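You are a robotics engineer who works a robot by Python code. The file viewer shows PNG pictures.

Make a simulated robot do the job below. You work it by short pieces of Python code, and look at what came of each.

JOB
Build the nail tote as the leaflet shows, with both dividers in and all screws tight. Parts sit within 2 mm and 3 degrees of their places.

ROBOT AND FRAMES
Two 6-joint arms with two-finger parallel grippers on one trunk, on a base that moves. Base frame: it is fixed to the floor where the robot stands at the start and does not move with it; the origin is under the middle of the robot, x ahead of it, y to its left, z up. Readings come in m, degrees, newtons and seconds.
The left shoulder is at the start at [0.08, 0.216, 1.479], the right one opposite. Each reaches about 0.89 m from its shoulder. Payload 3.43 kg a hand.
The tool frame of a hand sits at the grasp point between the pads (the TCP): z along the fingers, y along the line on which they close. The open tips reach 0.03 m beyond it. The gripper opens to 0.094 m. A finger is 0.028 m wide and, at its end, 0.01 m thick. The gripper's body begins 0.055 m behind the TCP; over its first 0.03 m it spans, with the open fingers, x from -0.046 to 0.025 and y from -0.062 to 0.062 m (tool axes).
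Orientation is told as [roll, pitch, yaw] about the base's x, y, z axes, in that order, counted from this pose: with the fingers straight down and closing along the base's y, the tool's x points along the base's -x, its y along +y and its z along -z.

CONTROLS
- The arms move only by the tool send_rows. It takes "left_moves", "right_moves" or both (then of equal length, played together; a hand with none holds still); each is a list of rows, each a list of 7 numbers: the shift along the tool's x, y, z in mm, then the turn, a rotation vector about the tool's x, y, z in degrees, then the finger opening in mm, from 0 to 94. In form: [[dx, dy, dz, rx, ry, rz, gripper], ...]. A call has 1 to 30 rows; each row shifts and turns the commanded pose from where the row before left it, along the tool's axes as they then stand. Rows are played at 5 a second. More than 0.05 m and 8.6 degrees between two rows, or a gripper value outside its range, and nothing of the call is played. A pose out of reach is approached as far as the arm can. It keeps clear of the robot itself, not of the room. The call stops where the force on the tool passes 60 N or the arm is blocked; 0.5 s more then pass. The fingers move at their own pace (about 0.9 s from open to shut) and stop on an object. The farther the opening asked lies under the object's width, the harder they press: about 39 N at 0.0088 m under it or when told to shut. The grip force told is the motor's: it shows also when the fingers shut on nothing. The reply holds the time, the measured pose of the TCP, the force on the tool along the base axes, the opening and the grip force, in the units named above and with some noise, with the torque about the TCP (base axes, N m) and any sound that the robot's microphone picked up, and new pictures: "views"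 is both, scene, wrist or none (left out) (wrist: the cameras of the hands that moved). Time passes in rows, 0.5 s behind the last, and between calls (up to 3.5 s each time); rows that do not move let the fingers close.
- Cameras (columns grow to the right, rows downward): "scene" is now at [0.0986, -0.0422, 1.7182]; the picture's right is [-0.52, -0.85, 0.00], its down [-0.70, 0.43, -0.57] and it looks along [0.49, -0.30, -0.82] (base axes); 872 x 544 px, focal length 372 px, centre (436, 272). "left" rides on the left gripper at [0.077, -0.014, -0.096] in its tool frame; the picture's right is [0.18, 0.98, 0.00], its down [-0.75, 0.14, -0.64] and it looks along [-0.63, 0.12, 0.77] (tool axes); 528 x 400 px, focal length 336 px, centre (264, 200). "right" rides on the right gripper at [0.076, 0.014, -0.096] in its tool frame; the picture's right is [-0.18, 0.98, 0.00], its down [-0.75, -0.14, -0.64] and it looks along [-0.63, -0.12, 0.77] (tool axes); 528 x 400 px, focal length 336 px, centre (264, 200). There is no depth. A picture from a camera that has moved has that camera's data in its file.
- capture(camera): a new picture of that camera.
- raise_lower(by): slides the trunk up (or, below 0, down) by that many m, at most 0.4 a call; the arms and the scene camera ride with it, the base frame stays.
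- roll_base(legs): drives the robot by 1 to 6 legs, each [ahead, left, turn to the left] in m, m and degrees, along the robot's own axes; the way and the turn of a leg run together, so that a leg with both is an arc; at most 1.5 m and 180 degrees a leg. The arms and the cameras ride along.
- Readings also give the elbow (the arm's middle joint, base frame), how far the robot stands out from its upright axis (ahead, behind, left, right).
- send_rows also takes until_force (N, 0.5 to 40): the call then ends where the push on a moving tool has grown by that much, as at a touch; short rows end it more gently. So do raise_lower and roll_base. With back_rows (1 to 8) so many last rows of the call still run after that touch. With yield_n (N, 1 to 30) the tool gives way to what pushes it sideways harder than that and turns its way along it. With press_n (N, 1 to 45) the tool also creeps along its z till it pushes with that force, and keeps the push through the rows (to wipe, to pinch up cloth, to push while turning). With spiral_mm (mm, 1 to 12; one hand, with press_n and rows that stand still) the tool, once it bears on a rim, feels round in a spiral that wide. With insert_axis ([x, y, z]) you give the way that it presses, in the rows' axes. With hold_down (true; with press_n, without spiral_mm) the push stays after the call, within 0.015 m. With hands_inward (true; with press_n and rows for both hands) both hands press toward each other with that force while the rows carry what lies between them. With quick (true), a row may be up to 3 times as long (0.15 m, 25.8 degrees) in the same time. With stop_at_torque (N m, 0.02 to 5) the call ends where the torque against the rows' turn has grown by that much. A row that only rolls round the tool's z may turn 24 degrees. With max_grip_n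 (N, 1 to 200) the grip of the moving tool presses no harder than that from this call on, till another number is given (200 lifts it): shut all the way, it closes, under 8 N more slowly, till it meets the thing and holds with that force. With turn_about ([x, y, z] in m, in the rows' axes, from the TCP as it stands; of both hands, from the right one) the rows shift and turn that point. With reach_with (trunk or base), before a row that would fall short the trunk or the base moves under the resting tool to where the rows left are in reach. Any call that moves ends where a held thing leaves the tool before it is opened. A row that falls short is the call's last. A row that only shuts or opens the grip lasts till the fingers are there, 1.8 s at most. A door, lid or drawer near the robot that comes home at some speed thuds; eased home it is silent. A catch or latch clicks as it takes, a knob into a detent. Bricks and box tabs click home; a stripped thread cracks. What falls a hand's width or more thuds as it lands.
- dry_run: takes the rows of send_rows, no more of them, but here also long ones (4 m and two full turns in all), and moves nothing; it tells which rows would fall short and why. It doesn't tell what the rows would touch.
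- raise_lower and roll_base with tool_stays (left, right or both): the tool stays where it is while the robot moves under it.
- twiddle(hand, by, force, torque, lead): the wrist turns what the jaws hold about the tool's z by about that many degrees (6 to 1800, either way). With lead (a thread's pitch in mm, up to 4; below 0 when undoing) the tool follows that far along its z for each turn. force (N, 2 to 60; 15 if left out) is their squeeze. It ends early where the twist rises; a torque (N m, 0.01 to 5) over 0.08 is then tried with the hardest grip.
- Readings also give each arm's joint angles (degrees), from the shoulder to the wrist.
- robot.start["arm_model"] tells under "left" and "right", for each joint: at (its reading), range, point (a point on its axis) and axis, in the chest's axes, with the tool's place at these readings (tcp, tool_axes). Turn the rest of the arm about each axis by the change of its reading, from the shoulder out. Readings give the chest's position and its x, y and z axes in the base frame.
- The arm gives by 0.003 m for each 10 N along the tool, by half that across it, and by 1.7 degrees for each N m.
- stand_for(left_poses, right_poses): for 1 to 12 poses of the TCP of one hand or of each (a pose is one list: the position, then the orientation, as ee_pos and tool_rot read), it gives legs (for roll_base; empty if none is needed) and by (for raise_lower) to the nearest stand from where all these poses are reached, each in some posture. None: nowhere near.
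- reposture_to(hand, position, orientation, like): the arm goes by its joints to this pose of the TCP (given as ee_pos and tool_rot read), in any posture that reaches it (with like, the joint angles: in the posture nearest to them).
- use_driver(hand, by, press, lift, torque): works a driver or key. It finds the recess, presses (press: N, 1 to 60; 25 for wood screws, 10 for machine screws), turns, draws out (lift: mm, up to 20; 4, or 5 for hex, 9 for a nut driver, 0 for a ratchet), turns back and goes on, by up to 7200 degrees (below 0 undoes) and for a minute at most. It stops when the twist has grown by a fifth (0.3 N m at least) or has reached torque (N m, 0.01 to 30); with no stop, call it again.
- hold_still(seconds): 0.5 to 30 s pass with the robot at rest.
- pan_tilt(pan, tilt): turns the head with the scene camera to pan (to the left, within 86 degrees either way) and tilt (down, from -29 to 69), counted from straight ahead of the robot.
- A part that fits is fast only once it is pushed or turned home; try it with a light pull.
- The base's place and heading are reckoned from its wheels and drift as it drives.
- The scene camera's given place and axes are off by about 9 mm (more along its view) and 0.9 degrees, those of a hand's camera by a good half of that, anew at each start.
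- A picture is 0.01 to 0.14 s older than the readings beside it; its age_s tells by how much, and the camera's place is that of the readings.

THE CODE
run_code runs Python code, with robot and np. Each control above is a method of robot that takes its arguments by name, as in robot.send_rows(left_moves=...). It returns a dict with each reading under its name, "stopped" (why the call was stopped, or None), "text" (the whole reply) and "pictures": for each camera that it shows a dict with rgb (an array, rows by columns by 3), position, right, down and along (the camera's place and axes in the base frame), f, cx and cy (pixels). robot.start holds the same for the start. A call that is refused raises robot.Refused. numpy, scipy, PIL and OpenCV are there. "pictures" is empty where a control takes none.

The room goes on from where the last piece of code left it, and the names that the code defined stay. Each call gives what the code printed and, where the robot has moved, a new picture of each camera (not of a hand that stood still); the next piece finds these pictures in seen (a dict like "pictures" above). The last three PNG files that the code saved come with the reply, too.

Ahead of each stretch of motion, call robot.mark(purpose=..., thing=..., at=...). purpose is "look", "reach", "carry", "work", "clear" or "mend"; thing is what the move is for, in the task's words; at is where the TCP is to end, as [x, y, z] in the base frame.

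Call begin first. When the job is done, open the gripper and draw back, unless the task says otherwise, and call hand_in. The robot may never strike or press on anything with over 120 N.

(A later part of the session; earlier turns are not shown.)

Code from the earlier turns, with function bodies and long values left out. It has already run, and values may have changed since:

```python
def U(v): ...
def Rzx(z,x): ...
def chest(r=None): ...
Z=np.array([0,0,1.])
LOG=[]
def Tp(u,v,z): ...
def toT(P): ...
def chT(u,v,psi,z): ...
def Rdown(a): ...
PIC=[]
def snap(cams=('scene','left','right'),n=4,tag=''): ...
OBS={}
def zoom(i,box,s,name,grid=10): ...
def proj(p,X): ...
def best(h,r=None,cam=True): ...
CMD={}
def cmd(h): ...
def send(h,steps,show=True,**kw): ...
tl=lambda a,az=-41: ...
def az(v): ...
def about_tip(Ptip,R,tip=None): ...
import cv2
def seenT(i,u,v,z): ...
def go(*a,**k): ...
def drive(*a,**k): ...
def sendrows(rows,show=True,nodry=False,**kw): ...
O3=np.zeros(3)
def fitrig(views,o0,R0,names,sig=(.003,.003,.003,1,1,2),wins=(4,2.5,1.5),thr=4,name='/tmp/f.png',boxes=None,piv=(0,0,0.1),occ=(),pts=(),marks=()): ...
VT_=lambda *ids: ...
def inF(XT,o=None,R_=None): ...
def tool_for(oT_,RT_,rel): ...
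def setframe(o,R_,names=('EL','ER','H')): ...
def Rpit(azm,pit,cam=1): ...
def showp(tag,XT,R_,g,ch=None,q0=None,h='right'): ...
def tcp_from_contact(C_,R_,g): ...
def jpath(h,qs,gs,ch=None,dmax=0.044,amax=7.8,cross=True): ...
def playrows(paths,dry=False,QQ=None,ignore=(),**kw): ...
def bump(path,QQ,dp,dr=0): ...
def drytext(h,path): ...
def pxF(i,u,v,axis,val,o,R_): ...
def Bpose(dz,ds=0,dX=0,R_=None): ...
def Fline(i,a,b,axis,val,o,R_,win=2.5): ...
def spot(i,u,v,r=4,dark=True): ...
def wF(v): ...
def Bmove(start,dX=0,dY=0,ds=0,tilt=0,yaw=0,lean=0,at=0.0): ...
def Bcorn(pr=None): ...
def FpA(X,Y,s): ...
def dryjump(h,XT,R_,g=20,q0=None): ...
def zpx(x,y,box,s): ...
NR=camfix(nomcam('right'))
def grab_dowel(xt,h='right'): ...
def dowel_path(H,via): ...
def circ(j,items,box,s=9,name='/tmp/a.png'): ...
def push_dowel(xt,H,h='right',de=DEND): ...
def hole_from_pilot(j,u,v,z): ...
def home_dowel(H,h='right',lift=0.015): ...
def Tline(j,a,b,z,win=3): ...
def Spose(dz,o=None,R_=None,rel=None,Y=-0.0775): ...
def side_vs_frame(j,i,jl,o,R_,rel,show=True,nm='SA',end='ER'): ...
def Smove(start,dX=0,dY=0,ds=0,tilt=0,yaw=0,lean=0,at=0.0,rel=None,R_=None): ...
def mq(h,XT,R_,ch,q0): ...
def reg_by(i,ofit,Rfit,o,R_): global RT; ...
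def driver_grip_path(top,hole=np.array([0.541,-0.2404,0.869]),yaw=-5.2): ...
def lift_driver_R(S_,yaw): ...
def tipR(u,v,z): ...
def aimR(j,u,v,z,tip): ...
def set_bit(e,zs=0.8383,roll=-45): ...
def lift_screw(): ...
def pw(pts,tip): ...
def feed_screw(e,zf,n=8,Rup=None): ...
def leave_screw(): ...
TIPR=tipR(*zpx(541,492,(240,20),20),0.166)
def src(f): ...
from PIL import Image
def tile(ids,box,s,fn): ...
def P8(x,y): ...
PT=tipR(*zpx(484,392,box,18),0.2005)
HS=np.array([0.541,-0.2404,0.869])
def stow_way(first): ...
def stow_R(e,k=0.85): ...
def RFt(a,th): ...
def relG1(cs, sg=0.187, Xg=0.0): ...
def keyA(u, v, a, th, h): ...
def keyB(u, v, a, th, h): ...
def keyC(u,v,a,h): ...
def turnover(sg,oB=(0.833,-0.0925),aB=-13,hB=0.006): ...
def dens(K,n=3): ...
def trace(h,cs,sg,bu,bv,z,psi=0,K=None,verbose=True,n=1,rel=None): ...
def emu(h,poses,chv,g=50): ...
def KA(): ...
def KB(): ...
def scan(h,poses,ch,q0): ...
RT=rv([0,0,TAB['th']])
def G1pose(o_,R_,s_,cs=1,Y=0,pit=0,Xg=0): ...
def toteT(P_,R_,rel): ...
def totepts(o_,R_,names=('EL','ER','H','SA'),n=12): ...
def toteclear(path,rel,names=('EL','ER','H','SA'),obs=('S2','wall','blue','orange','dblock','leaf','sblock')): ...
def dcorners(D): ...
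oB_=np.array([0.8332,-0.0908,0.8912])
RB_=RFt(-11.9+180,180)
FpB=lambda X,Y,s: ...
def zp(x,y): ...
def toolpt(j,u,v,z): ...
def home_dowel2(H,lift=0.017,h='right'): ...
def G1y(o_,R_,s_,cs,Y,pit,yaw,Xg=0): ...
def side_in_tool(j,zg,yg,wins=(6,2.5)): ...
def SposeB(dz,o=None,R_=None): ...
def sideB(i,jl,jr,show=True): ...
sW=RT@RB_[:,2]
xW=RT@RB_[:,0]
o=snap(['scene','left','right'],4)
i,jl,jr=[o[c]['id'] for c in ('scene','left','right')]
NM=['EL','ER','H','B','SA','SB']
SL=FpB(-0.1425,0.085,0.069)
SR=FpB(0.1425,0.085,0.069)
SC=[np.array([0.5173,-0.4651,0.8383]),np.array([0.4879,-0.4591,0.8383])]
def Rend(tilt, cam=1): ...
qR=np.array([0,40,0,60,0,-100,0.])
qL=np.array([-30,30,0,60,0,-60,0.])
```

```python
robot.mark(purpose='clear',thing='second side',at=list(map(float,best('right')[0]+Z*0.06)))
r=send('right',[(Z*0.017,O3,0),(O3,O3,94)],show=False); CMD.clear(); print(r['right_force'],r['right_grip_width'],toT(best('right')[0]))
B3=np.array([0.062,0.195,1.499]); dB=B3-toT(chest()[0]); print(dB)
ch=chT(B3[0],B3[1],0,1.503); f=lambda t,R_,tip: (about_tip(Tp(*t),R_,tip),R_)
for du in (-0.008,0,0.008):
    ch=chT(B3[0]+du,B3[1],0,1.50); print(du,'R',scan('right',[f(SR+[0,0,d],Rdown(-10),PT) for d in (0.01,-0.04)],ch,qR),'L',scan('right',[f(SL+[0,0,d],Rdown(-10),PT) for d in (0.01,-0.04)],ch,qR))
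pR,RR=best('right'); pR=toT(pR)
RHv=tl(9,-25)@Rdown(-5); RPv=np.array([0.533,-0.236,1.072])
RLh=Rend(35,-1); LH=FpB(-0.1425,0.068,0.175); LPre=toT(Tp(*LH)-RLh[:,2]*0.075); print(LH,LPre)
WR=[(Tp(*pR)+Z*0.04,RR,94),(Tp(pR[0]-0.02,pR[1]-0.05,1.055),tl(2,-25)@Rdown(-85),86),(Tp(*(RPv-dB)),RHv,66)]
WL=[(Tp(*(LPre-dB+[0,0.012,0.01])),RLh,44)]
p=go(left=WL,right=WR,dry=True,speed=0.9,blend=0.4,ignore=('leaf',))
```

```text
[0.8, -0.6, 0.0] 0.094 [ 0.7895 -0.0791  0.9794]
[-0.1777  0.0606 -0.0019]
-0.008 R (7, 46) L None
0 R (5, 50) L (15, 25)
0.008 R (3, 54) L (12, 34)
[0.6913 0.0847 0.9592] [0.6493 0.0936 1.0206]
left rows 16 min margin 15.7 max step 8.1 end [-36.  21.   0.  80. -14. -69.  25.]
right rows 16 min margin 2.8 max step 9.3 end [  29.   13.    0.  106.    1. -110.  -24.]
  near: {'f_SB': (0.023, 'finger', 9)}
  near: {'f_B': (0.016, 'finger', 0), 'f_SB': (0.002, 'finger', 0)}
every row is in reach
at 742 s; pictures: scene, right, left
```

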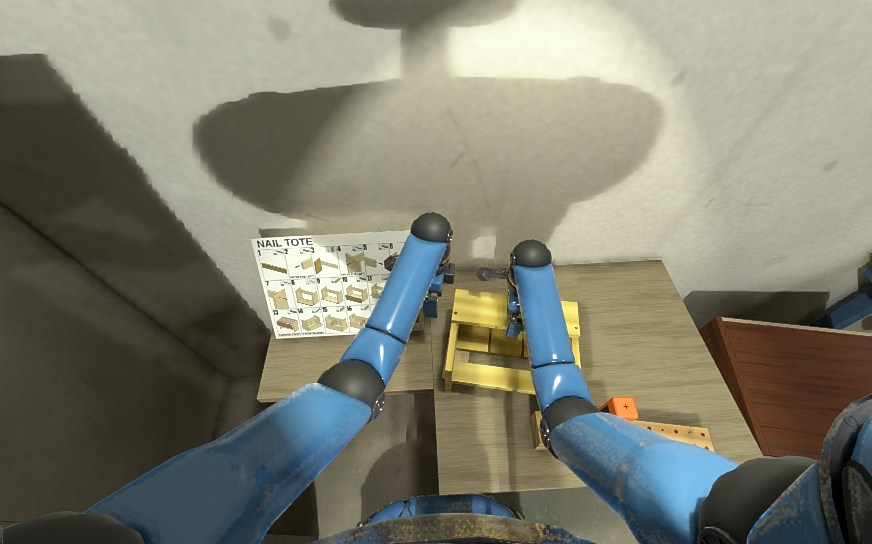

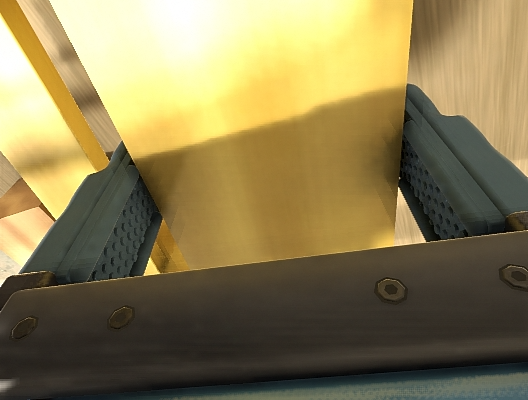

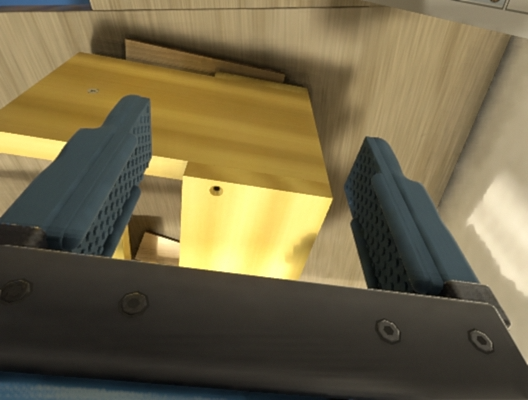

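```python
B3[0]=0.068; dB=B3-toT(chest()[0]); dB[2]=0
WR=[(Tp(*pR)+Z*0.046,RR,94),(Tp(pR[0]-0.02,pR[1]-0.05,1.055),tl(2,-25)@Rdown(-85),86),(Tp(*(RPv-dB)),RHv,66)]
WL=[(Tp(*(LPre-dB+[0,0.012,0.012])),RLh,44)]
r=go(left=WL,right=WR,speed=0.9,blend=0.3,ignore=('leaf',))
robot.mark(purpose='reach',thing='electric screwdriver',at=list(map(float,Tp(0.541,-0.24,0.973))))
r=drive(B3[0],B3[1],0)
o=snap(['scene','left','right'],4); i,jl,jr=[o[c]['id'] for c in ('scene','left','right')]
of,Rf=fitrig(VT_(i),oB_,RB_,NM,sig=(.008,.0007,.008,.1,1.0,.1),wins=(7,4,2.5,1.5),name='/tmp/f.png',boxes=[(420,200,660,400)])
```

```text
left rows 16 min margin 15.7 max step 8.1 end [-36.  20.   0.  81. -14. -69.  25.]
right rows 16 min margin 2.7 max step 9.4 end [  30.   12.    0.  106.    1. -110.  -24.]
  near: {'f_SB': (0.023, 'finger', 9)}
  near: {'f_B': (0.017, 'finger', 0), 'f_SB': (0.002, 'finger', 0)}
t 746.9 stopped: None
  left [0.8139, -0.1422, 1.0315] [-0.4, -34.9, -25.4] F [-0.5, -0.5, 0.3]  T [-0.01, -0.03, 0.01] w 0.0443 gf 0.1
  right [0.6173, -0.4472, 1.0716] [-3.0, -8.5, -18.4] F [0.2, 0.8, 0.2]  T [-0.02, 0.02, -0.04] w 0.0661 gf 0.2
  > stops so far: 2, the hardest at 89 N
   left T [0.8215 0.0446 1.0312] err mm [ 0.4 -0.6 -1.5] deg 0.33
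   right T [ 0.7036 -0.2988  1.0721] err mm [-1.7 -1.9  0.1] deg 0.20
t 749.0 stopped: None
  left [0.6549, -0.0429, 1.0328] [-0.3, -35.0, -25.8] F [0.2, 0.2, 0.4]  T [-0.01, 0.02, -0.01] w 0.0443 gf 0.0
  right [0.4566, -0.3471, 1.0714] [-3.0, -8.5, -18.8] F [0.5, 0.3, -0.5]  T [0.01, 0.02, -0.01] w 0.0661 gf 0.1
  > stops so far: 2, the hardest at 89 N
base [0.0626 0.1979 1.5003] -0.267183621555775
pics {'scene': 382, 'left': 383, 'right': 384}
edges [16] rms 0.38 shift mm/deg [-1.4   0.12  0.67  0.04 -0.02 -0.  ] +- [0.32 0.63 0.51 0.09 0.18 0.09]
at 749 s; pictures: scene, right, left, f.png
```

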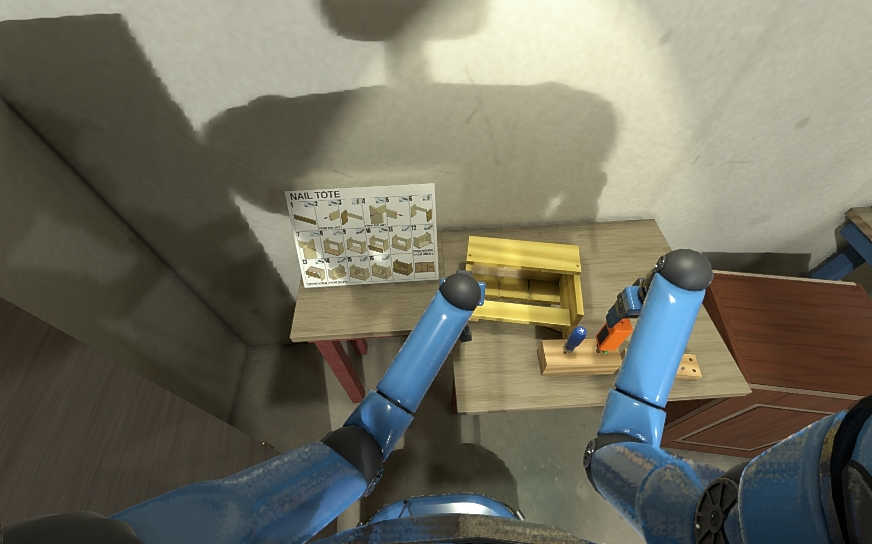

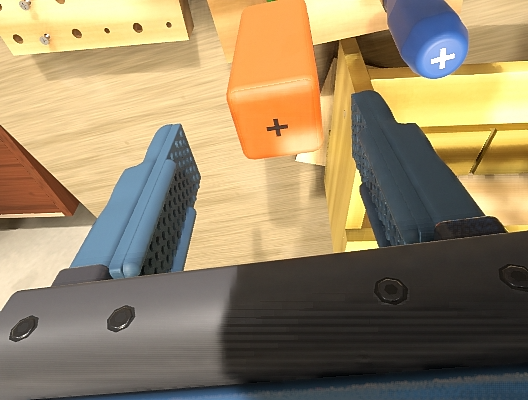

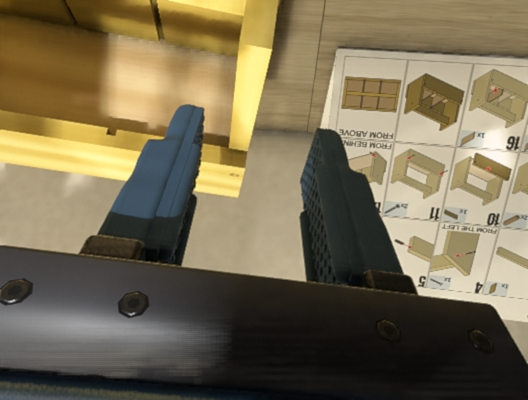

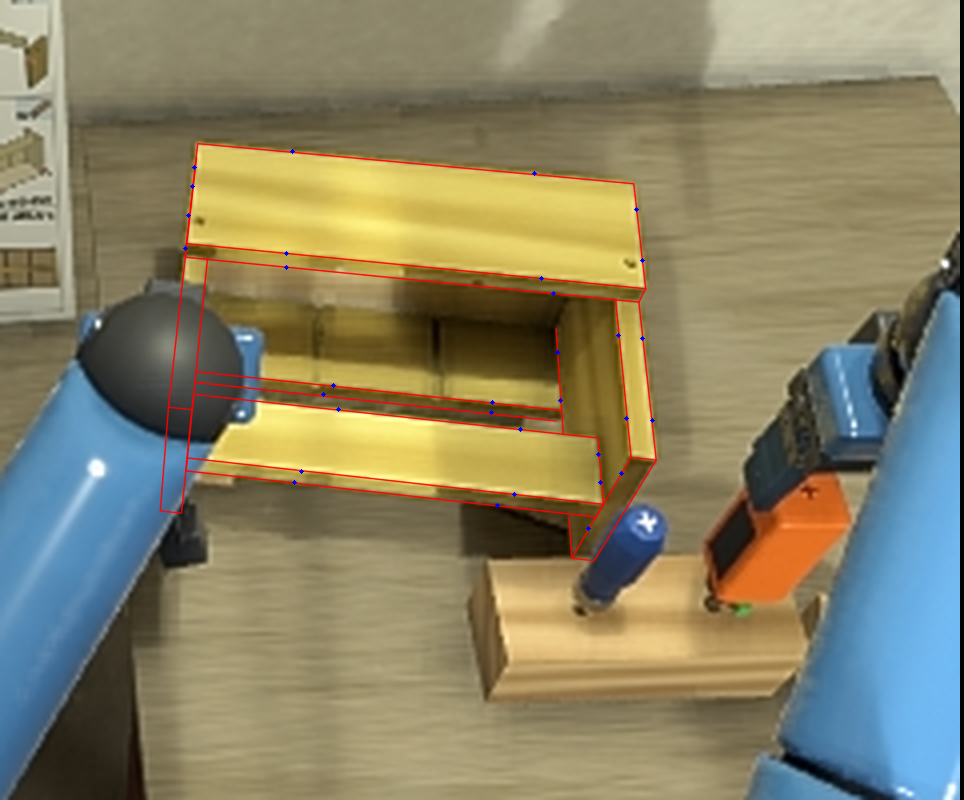

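```python
reg_by(382,of,Rf,oB_,RB_); print(toT(chest()[0]))
ch=chest(); print('R',scan('right',[f(SR+[0,0,d],Rdown(-10),PT) for d in (0.01,-0.04)],ch,qR),'L',scan('right',[f(SL+[0,0,d],Rdown(-10),PT) for d in (0.01,-0.04)],ch,qR))
zoom(384,(250,100,305,155),14,'/tmp/a.png',False)
ol,Rl_=fitrig(VT_(383),oB_,RB_,NM,sig=(.003,.002,.003,.3,.5,.3),piv=(-0.1425,0.07,0.15),wins=(5,2.5,1.5),name='/tmp/g.png')
top=seenT(384,277,127,1.0245); print(top)
RLh=Rend(35,-1); LH=ol+Rl_@np.array([-0.1425,0.068,0.175]); print(LH)
WR=driver_grip_path(top); WL=[(Tp(*LH)-RLh[:,2]*0.04,RLh,40),(Tp(*LH),RLh,36)]
p=go(left=WL,right=WR,dry=True,speed=0.6,blend=0.4,ignore=('orange',))
```

```text
st17 [-0.0023 -0.0111  0.1328] -> [-0.0019 -0.0128  0.1533] res 0.15
[0.0629 0.1961 1.5003]
R (5, 50) L (15, 25)
edges [11] rms 0.42 shift mm/deg [ 0.19 -1.44  0.8  -0.26  0.   -0.12] +- [0.07 0.34 0.44 0.1  0.07 0.1 ]
[ 0.5359 -0.2409  1.0245]
[0.6905 0.0847 0.9579]
left rows 5 min margin 47.9 max step 8.6 end [-35.  31.   0.  50. -17. -50.  30.]
right rows 5 min margin 6.4 max step 6.0 end [ 29.  15.   0.  85.   1. -98. -24.]
  near: {'f_ER': (0.005, 'fingerb', 4), 'f_H': (0.027, 'finger', 4)}
  near: {'blue': (0.017, 'fingerb', 3)}
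every row is in reach
at 749 s; pictures: scene, a.png, g.png
```

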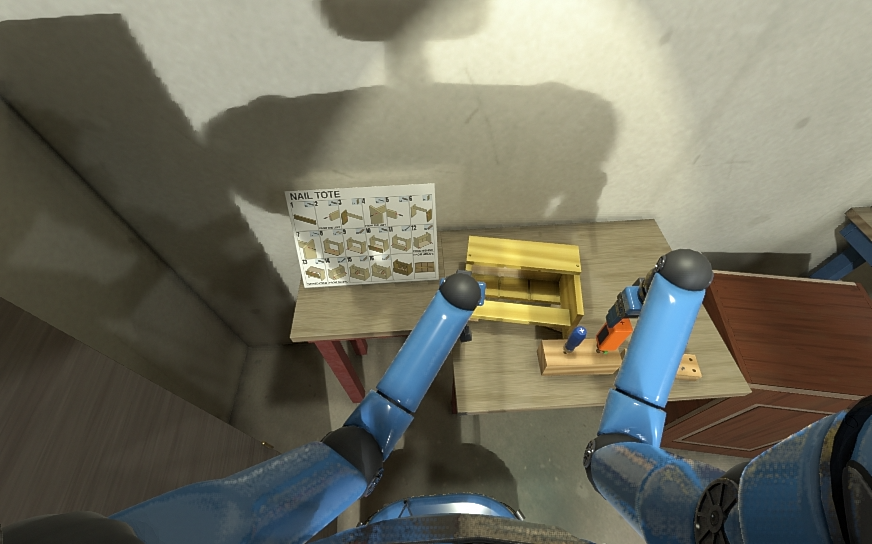

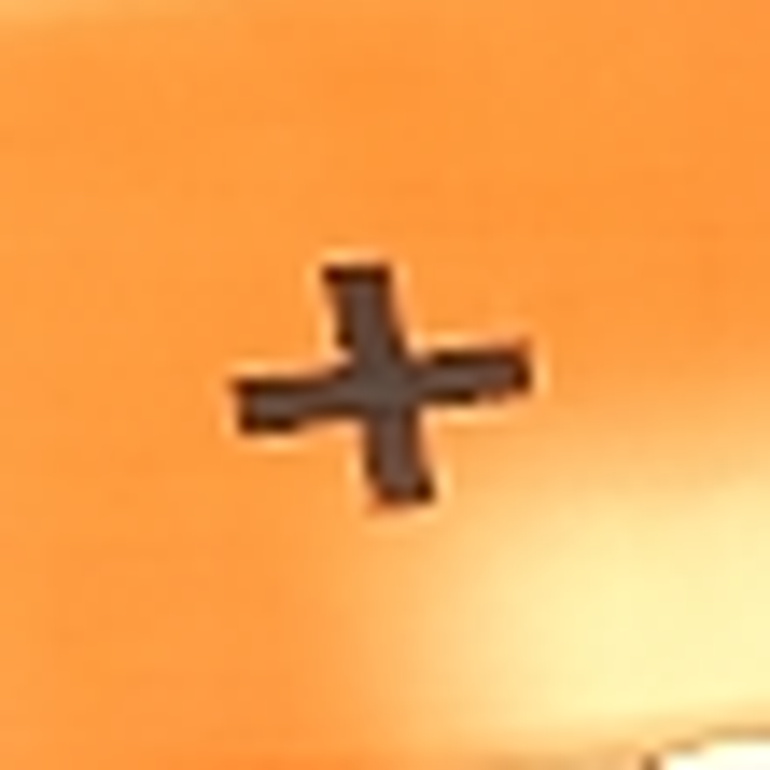

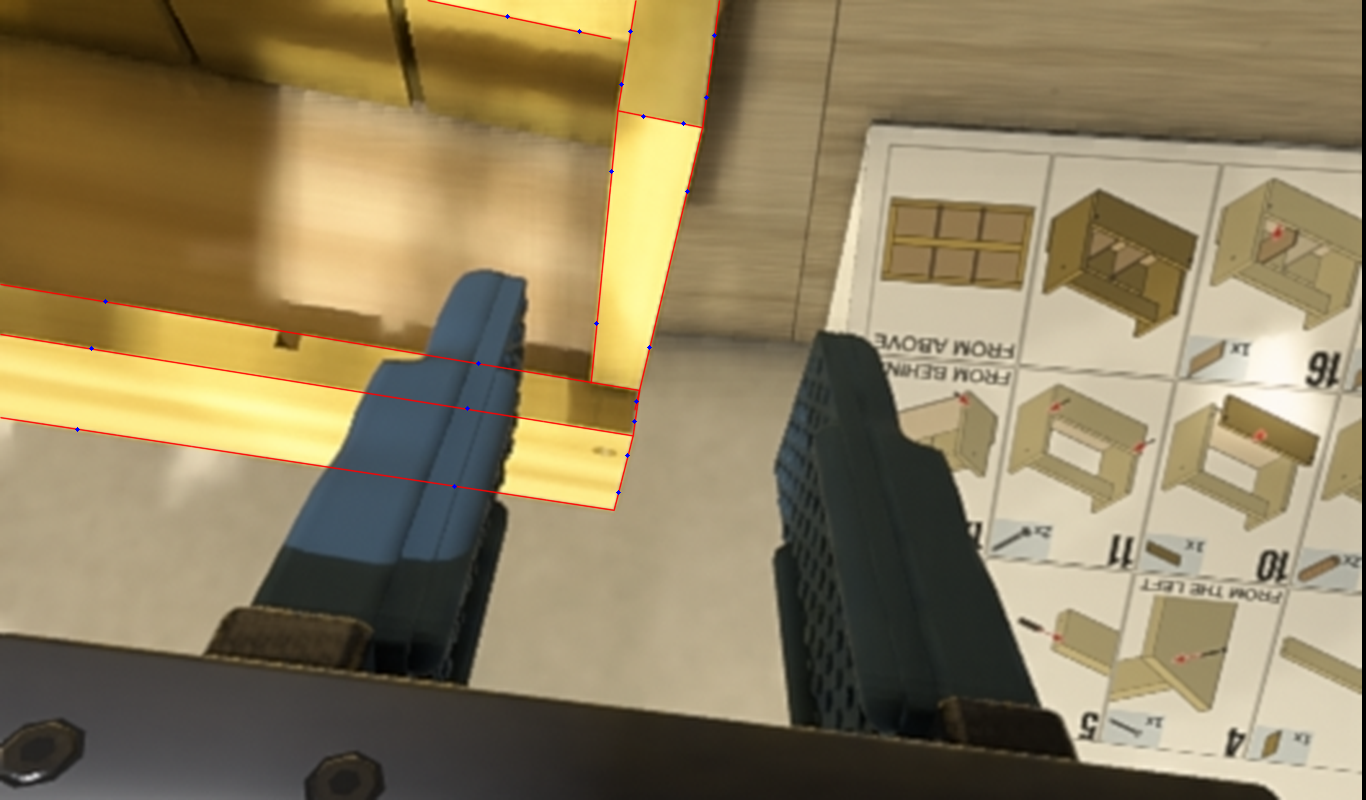

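```python
WR=driver_grip_path(top,hole=np.array([0.540,-0.2415,0.869]))
r=go(left=WL,right=WR,speed=0.55,blend=0.4,ignore=('orange',),tail=1)
o=snap(['left','right'],3)
p,R=best('right'); print('right err in tool',(R.T@(WR[-1][0]-p)*1000).round(1))
p,R=best('left'); print('left err in tool',(R.T@(WL[-1][0]-p)*1000).round(1))
```

```text
left rows 5 min margin 47.9 max step 8.6 end [-35.  31.   0.  50. -17. -50.  30.]
right rows 5 min margin 6.4 max step 6.1 end [ 29.  15.   0.  85.   1. -98. -24.]
  near: {'f_ER': (0.005, 'fingerb', 4), 'f_H': (0.027, 'finger', 4)}
  near: {'blue': (0.018, 'fingerb', 4)}
t 750.8 stopped: None
  left [0.6955, -0.0709, 0.9564] [-0.2, -34.8, -25.4] F [-0.6, 0.1, 0.6]  T [-0.02, 0.0, -0.01] w 0.0363 gf 0.1
  right [0.4705, -0.3518, 0.9723] [-0.2, -1.4, -18.9] F [0.5, 1.0, 0.4]  T [0.01, 0.02, -0.01] w 0.0603 gf 0.1
  > stops so far: 2, the hardest at 89 N
   left T [0.6907 0.0837 0.9565] err mm [-0.1 -1.  -1.4] deg 0.36
   right T [ 0.5387 -0.2429  0.9717] err mm [ 1.  -2.1 -0.9] deg 0.21
pics {'left': 385, 'right': 386}
right err in tool [ 1.6  1.6 -0.9]
left err in tool [-0.5  0.9 -1.4]
at 751 s; pictures: scene, right, left
```

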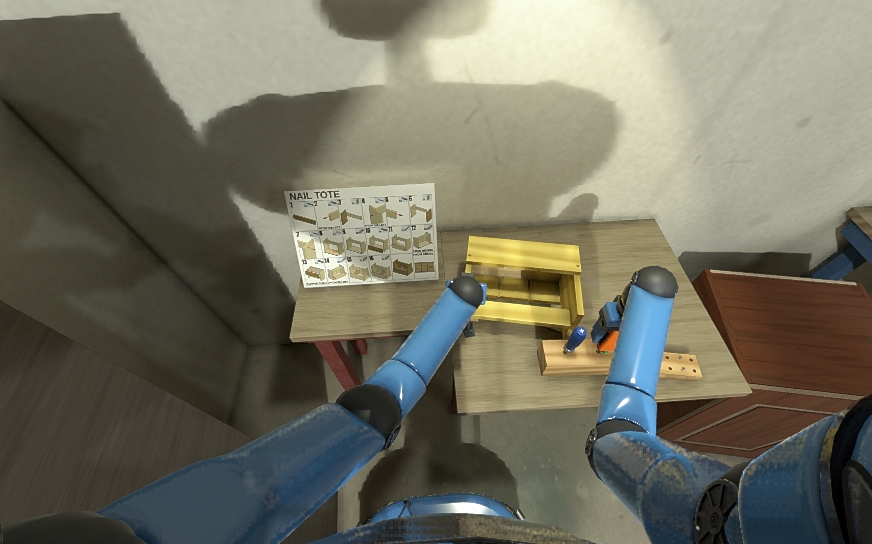

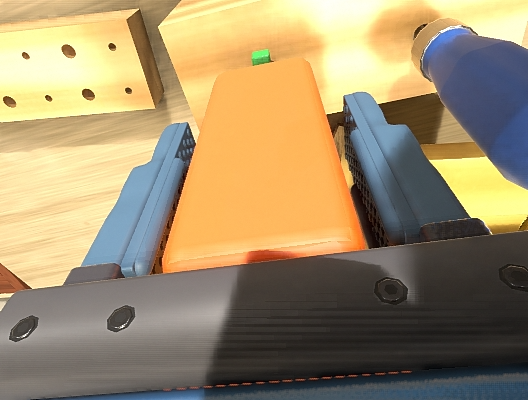

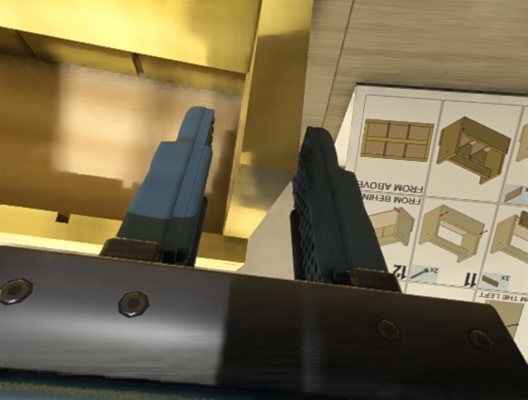

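```python
rows={'right':[[2.0,1.0,-0.5,0,0,0,56],[0,0,0,0,0,0,0]],'left':[[0,0.8,0,0,0,0,30],[0,0,0,0,0,0,0]]}
r=sendrows(rows)
o=snap(['right'],3); OBS.pop('orange',None)
S_=SC[0]
W=lift_driver_R(S_,-30)
p=go(right=W,dry=True,speed=0.6,blend=0.4)
print([np.round(toT(P_+R_@TIPR),3).tolist() for P_,R_,g in p['right']])
```

```text
t 751.8 stopped: None
  left [0.6978, -0.0699, 0.9563] [-0.2, -34.8, -25.4] F [-1.1, -0.9, -0.3]  T [-0.03, -0.01, -0.04] w 0.0192 gf 38.9
  right [0.4696, -0.3505, 0.9708] [-0.1, -1.2, -19.1] F [0.4, 0.1, 0.2]  T [-0.01, 0.02, -0.05] w 0.0467 gf 39.1
  > stops so far: 2, the hardest at 89 N
pics {'right': 387}
right rows 14 min margin 5.0 max step 11.0 end [ 49.  40.   0.  52.   0. -92. -20.]
every row is in reach
[[0.538, -0.242, 0.822], [0.537, -0.241, 0.849], [0.537, -0.241, 0.875], [0.536, -0.245, 0.895], [0.533, -0.264, 0.898], [0.53, -0.287, 0.897], [0.528, -0.313, 0.894], [0.527, -0.339, 0.89], [0.525, -0.364, 0.887], [0.524, -0.39, 0.883], [0.522, -0.416, 0.879], [0.52, -0.44, 0.874], [0.518, -0.458, 0.859], [0.517, -0.465, 0.85]]
at 752 s; pictures: scene, right, left
```

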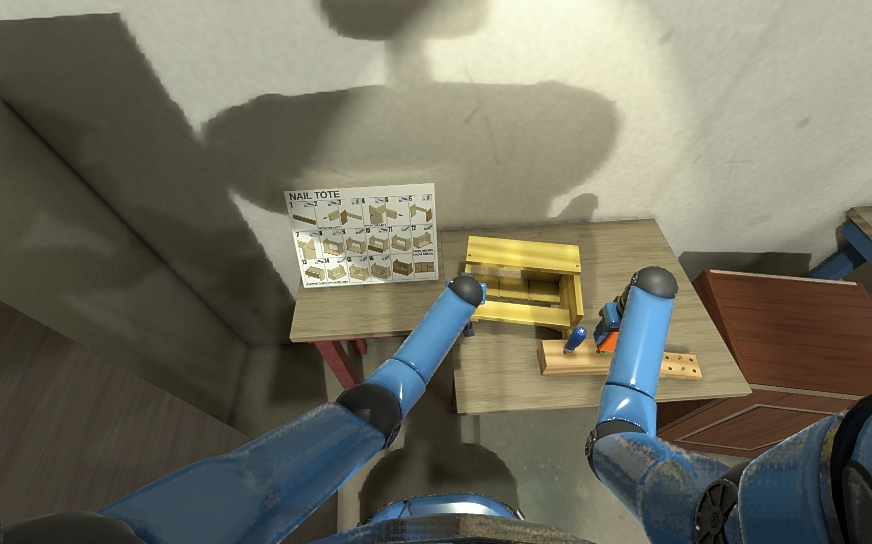

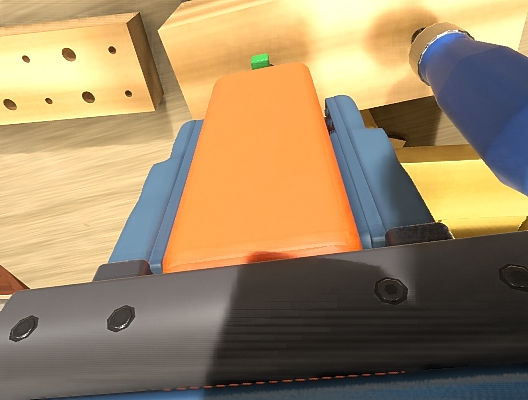

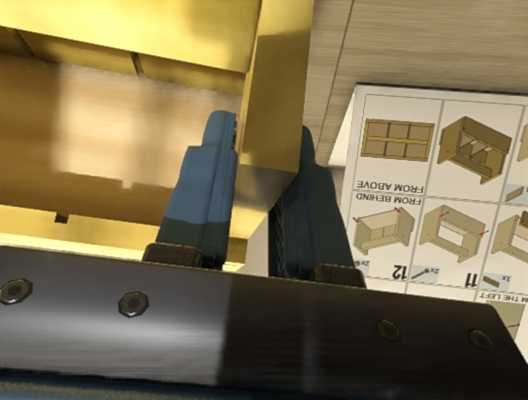

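```python
robot.mark(purpose='carry',thing='electric screwdriver',at=list(map(float,W[-1][0])))
r=go(right=W,speed=0.6,blend=0.4,tail=1)
o=snap(['right'],4); j=o['right']['id']; zoom(j,(240,20,290,65),20,'/tmp/a.png',False); tile([312,j],(240,20,290,75),10,'/tmp/b.png')
```

```text
right rows 14 min margin 5.0 max step 11.0 end [ 49.  40.   0.  52.   0. -92. -20.]
t 755.1 stopped: None
  left [0.6978, -0.07, 0.9563] [-0.2, -34.7, -25.4] F [-0.5, 1.2, 0.3]  T [-0.03, 0.03, -0.03] w 0.0191 gf 39.1
  right [0.3994, -0.5666, 1.0149] [-0.1, -0.1, -44.0] F [0.3, 0.1, -2.5]  T [-0.03, -0.03, 0.03] w 0.0467 gf 38.9
  > stops so far: 2, the hardest at 89 N
   right T [ 0.5203 -0.4675  1.0148] err mm [ 0.8 -3.1 -1.5] deg 0.26
pics {'right': 388}
at 755 s; pictures: scene, right, a.png, b.png
```

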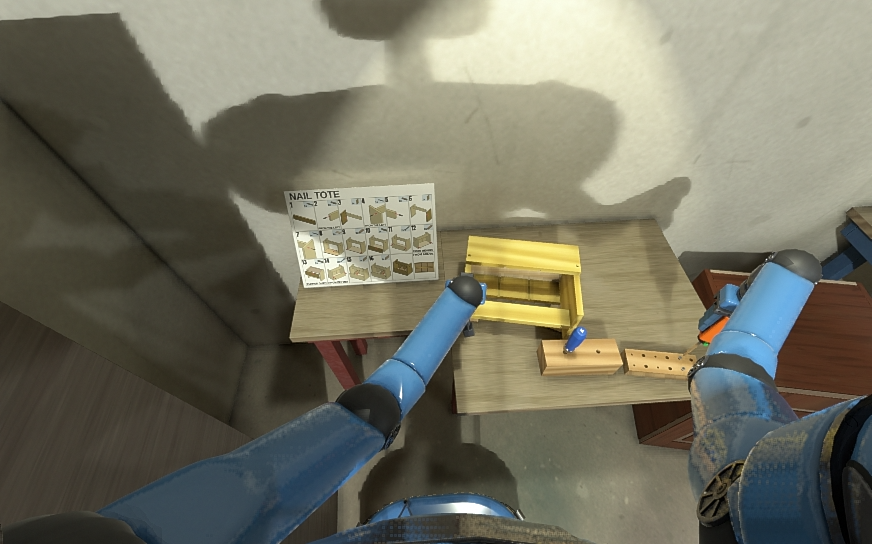

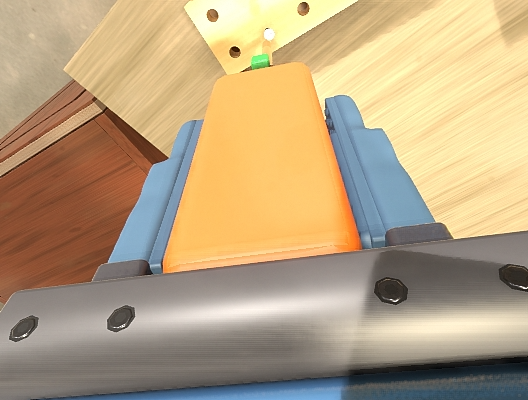

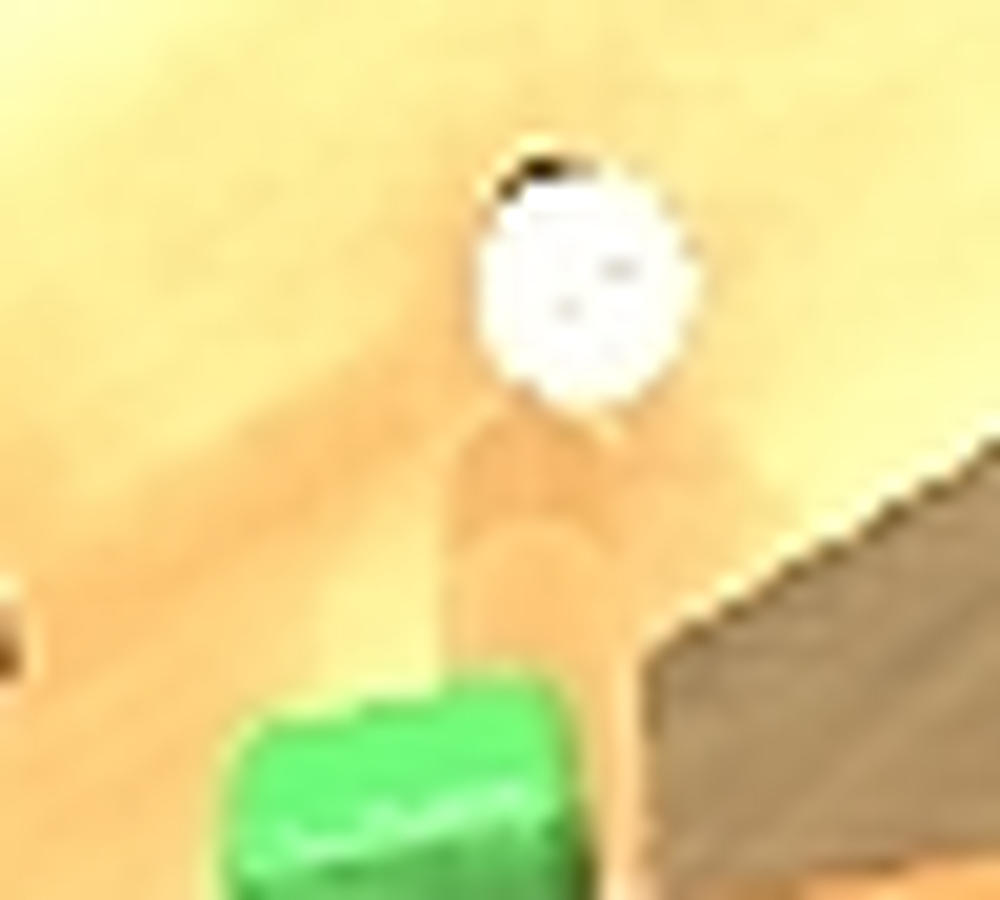

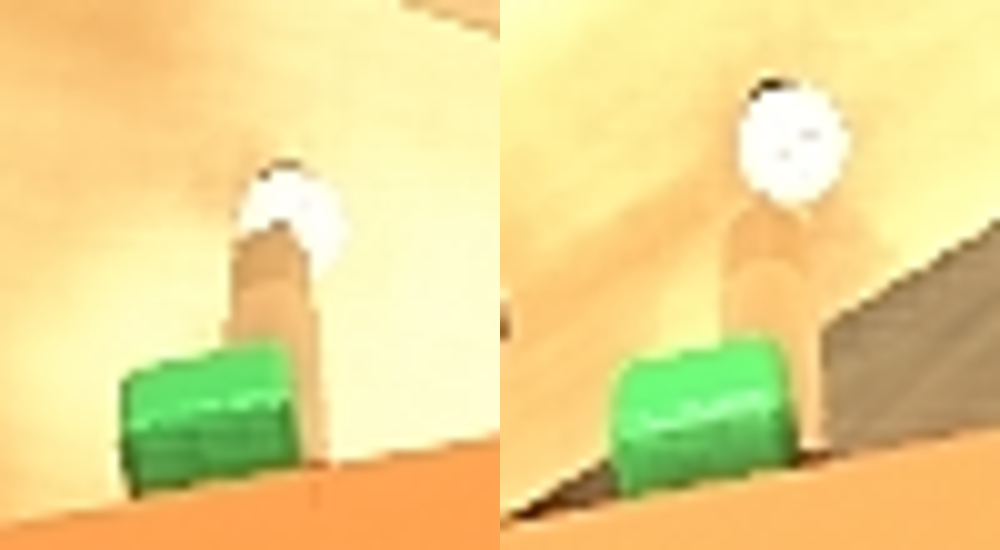

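```python
u0,v0=proj(NR,TIPR); u1,v1=proj(NR,PT); print(u0,v0,u1,v1)
TIPR=tipR(u0-0.45,v0-2.2,0.1654); PT=tipR(u1-0.45,v1-2.4,0.1999); print(TIPR,PT)
box=(240,20,290,65)
XT,xt,e=aimR(388,*zpx(588,292,box,20),0.8383,TIPR); print('hole',seenT(388,*zpx(555,228,box,20),0.8302))
p,R=cmd('right'); e2=e*[1,1,0]-R[:,1]*0.0005
r=send('right',[(e2*0.55-Z*0.003,O3,0),(e2*0.35-Z*0.003,O3,0),(O3,O3,0)],show=False)
o=snap(['right'],4); j=o['right']['id']; zoom(j,box,20,'/tmp/a.png',False); print(toT(best('right')[0]))
```

```text
266.575 44.125 266.4166666666667 31.305555555555543
[ 0.0028 -0.0012  0.1654] [ 0.0035 -0.0013  0.1999]
target [ 0.5173 -0.4632  0.8383] in tool [  4.8   1.3 176.9] error [  0.3   3.1 -11.5]
hole [ 0.5163 -0.464   0.8302]
pics {'right': 389}
[ 0.5202 -0.4639  1.0086]
at 756 s; pictures: scene, right, a.png
```

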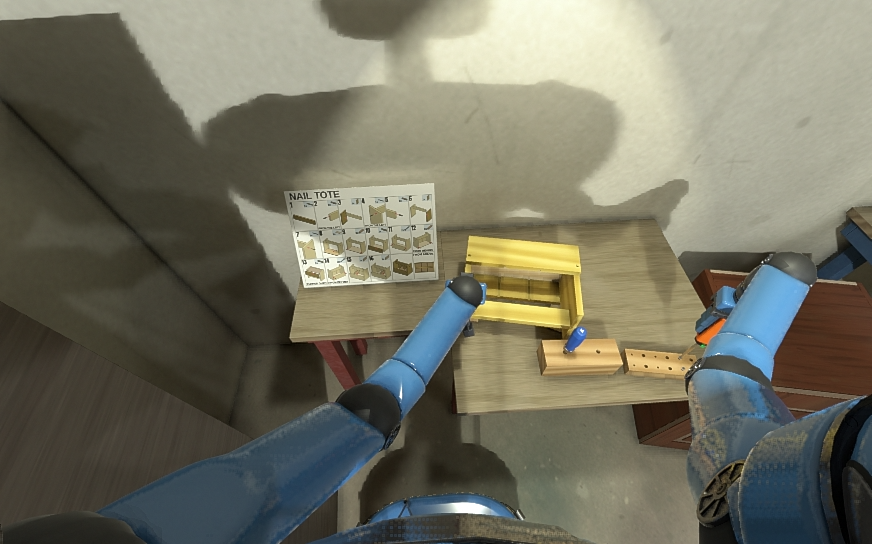

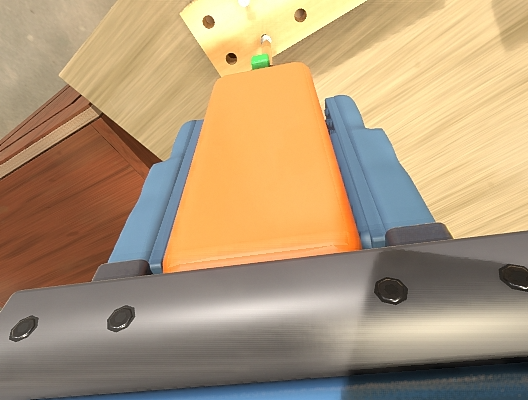

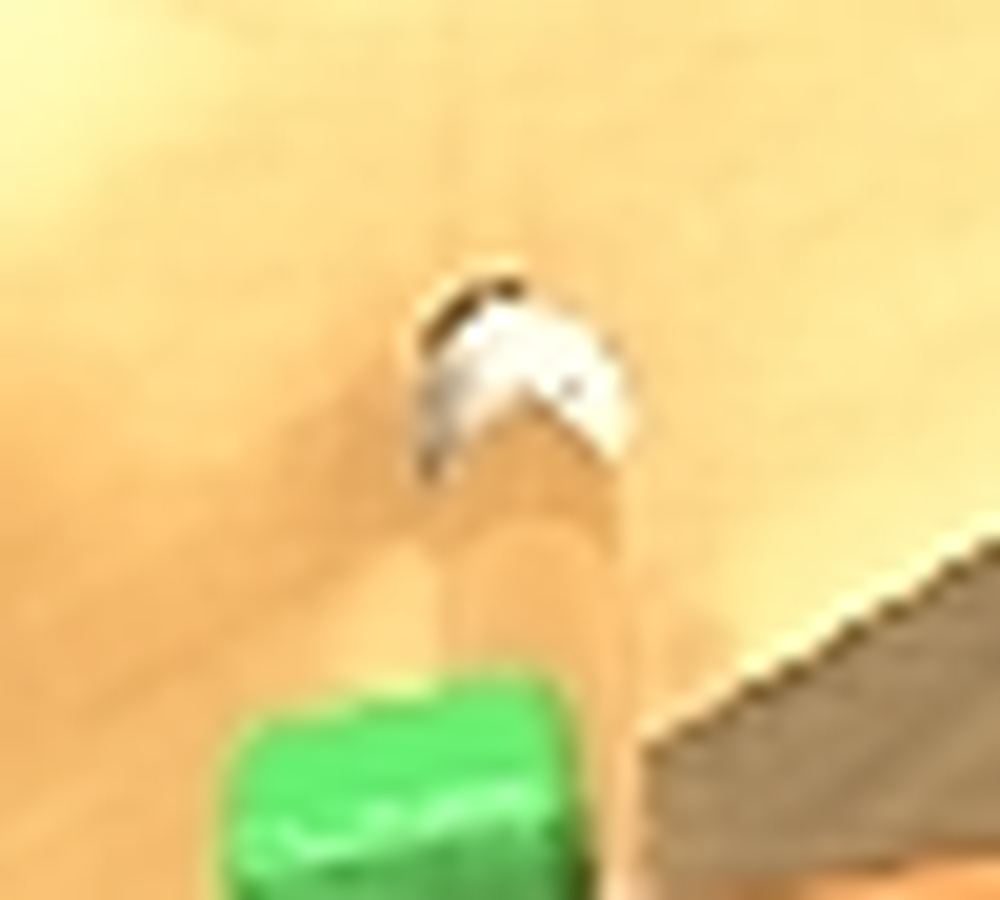

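```python
def set_bit2(e,zs=0.8383,roll=-36,pn=5):
    robot.mark(purpose='work',thing='screw',at=list(map(float,best('right')[0]-Z*0.006)))
    r=send('right',[(e*[1,1,0]-Z*0.002,O3,0)]+[(-Z*0.002,O3,0)]*6,until_force=3,show=False)
    p,R=best('right'); z0=(toT(p)[2]-zs)*1000; print('touch',r['stopped'] is not None,round(z0,1),r['right_force'])
    rows=[[0,0,0,0,0,0,0]]*1+[[0,0,0,0,0,roll/6,0]]*6+[[0,0,0,0,0,0,0]]*2
    r=sendrows({'right':rows},False,press_n=pn,turn_about=[float(x) for x in TIPR])
    p,R=best('right'); print('after roll',round((toT(p)[2]-zs)*1000,1),r['right_force'],r['right_wrist_torque'],r.get('heard'),r['stopped'],'yaw',az(-R[:,0]))
    return r
XT,xt,e=aimR(389,*zpx(520,408,box,20),0.8383,TIPR)
r=set_bit2(e*0.8)
o=snap(['right'],4); j=o['right']['id']; zoom(j,box,20,'/tmp/a.png',False)
```

```text
target [ 0.5179 -0.4637  0.8383] in tool [  2.8  -1.6 170.8] error [-0.3 -0.3 -5.4]
touch True 167.0 [0.0, 0.0, -3.3]
after roll 164.7 [0.3, 0.2, -0.4] [-0.05, -0.08, -0.01] None None yaw 5.960238446252414
pics {'right': 390}
at 759 s; pictures: scene, right, a.png
```

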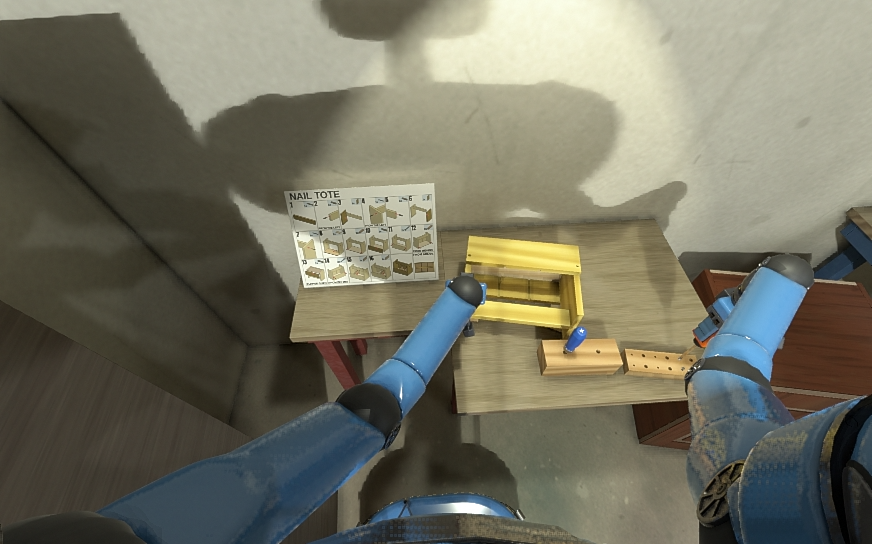

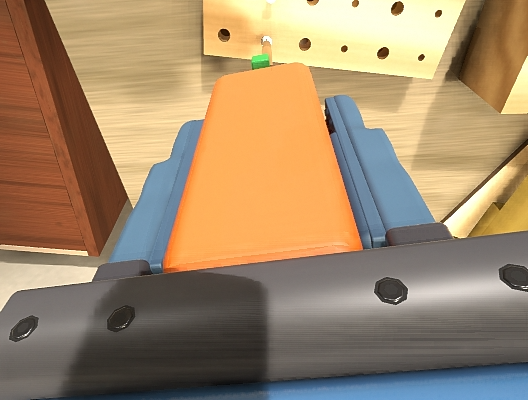

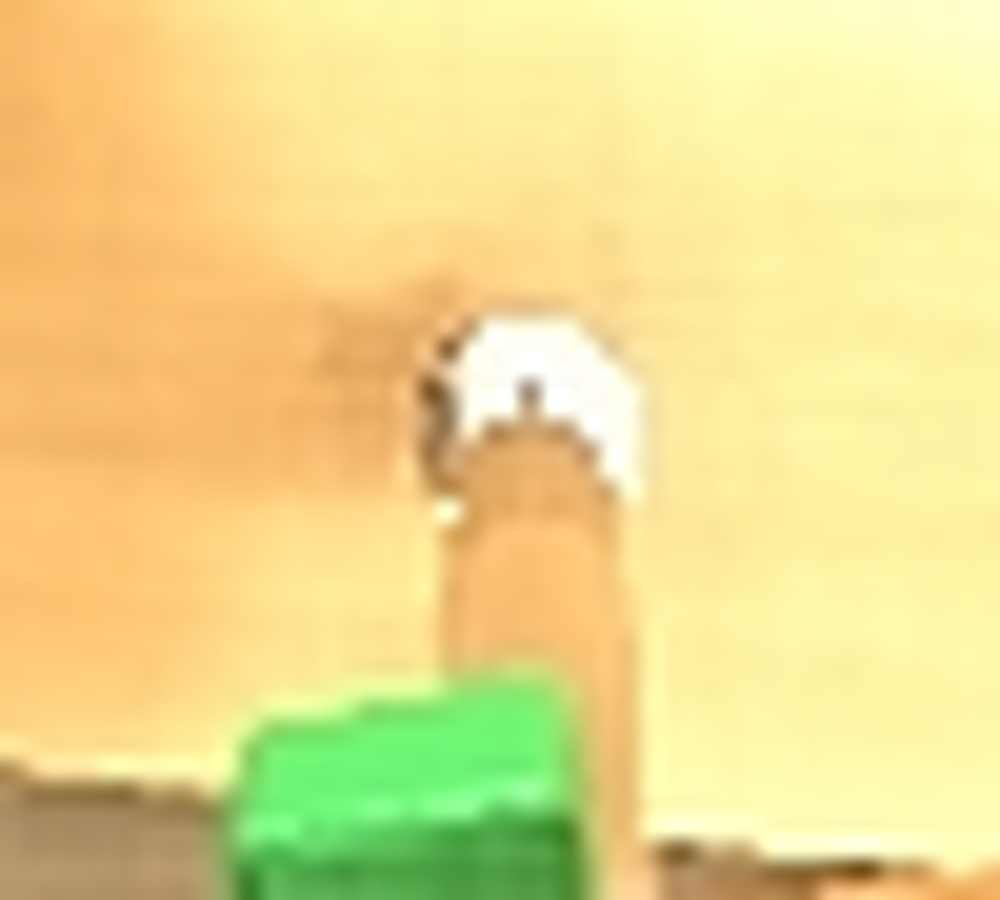

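```python
def lift_screw2(dx=0,dy=0):
    p,R=best('right')
    robot.mark(purpose='carry',thing='screw',at=list(map(float,p+Z*0.044)))
    r=send('right',[(Z*0.003+R@[dx,dy,0],O3,0),(Z*0.004,O3,0),(Z*0.007,O3,0),(Z*0.010,O3,0),(Z*0.011,O3,0),(Z*0.009,O3,0)],show=False); CMD.pop('right',None); print(r['right_force'],toT(best('right')[0]))
lift_screw2(-0.0002,-0.0006)
o=snap(['right'],4); j=o['right']['id']; zoom(j,(240,10,290,65),18,'/tmp/a.png',False)
```

```text
[-0.1, -0.2, -2.9] [ 0.5191 -0.4637  1.0462]
pics {'right': 391}
at 761 s; pictures: scene, right, a.png
```

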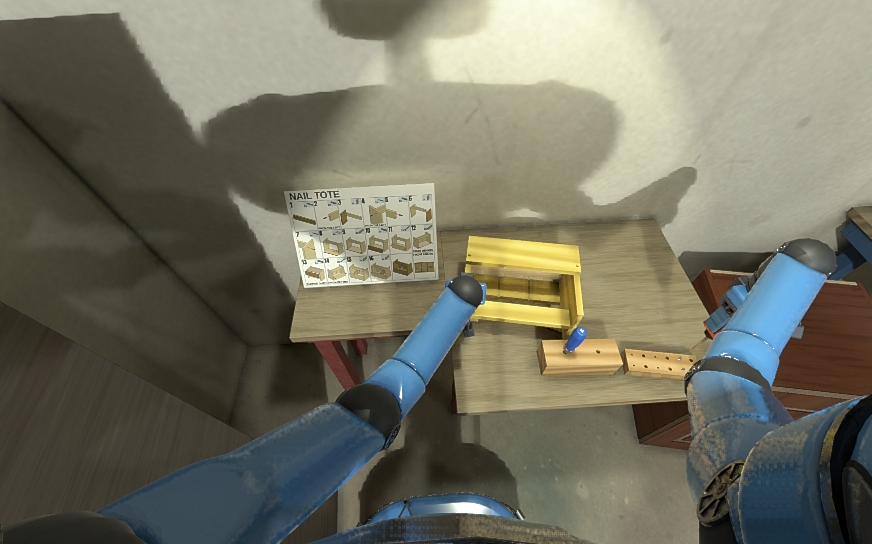

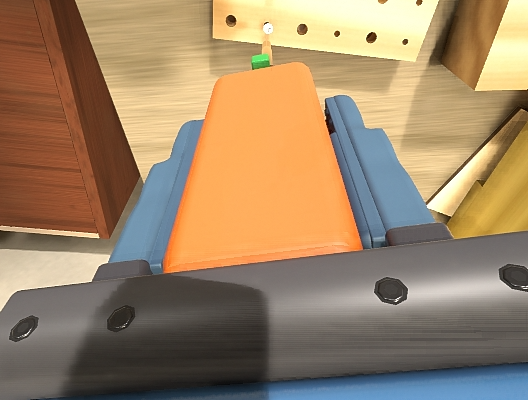

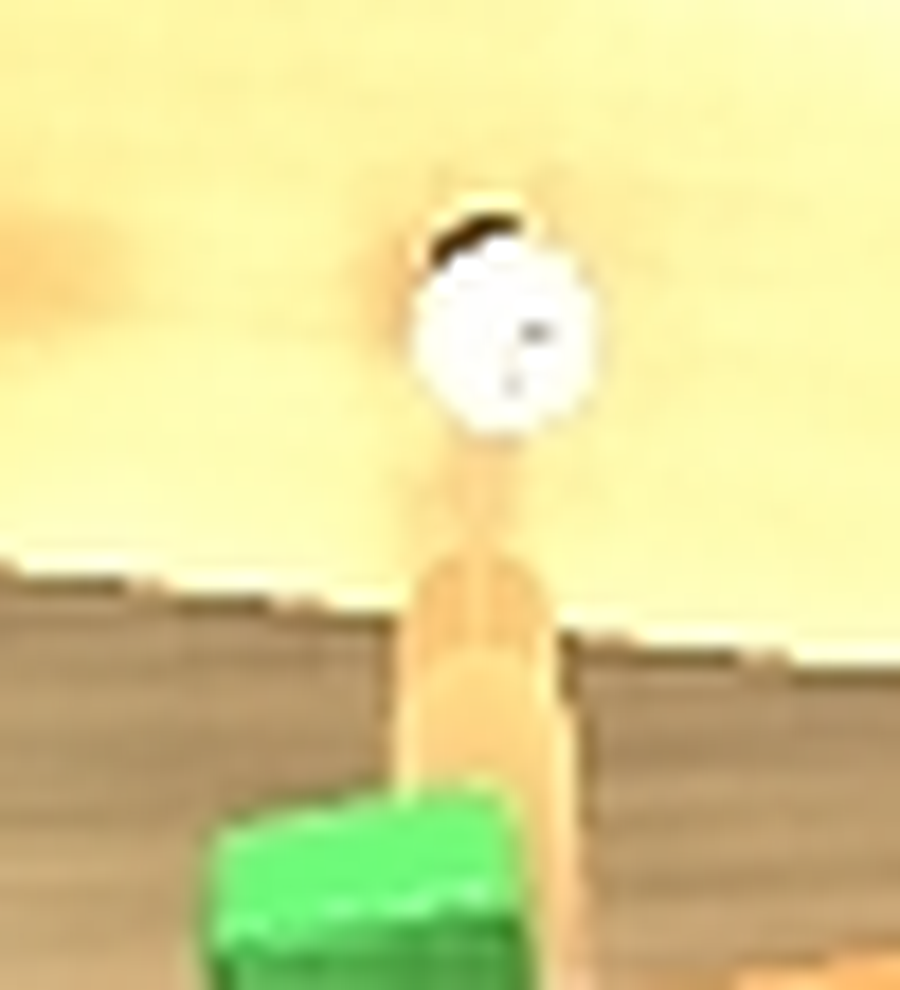

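```python
def tile2(items,s,fn):
    ims=[]
    for i,(du,dv) in items:
        a=np.clip(PIC[i]['mean'],0,255).astype(np.float32)
        M=np.array([[s,0,-(253+du)*s+s/2],[0,s,-(30+dv)*s+s/2]],np.float32)
        b=cv2.warpAffine(a,M,(28*s,28*s),flags=cv2.INTER_LANCZOS4); b=np.clip((b-90)*255/165,0,255)
        ims.append(b.astype(np.uint8))
    Image.fromarray(np.vstack([np.hstack(ims[:4]),np.hstack(ims[4:])])).save(fn)
tile2([(298,(0,0)),(314,(0,0)),(299,(0,0)),(315,(0,0)),(310,(0,0)),(313,(0,0)),(390,(-0.45,-2.2)),(391,(-0.45,-2.2))],12,'/tmp/a.png')
for l in LOG[-3:]: print(l['t'],l['right_ee_pos'],l['right_force'],l['right_wrist_torque'])
```

```text
757.3 [0.3984, -0.5615, 1.0054] [0.0, 0.0, -3.3] [-0.1, -0.03, 0.01]
759.2 [0.3988, -0.5593, 1.0034] [0.3, 0.2, -0.4] [-0.05, -0.08, -0.01]
760.9 [0.3986, -0.5614, 1.0453] [-0.1, -0.2, -2.9] [-0.01, 0.0, 0.01]
at 761 s; pictures: a.png
```

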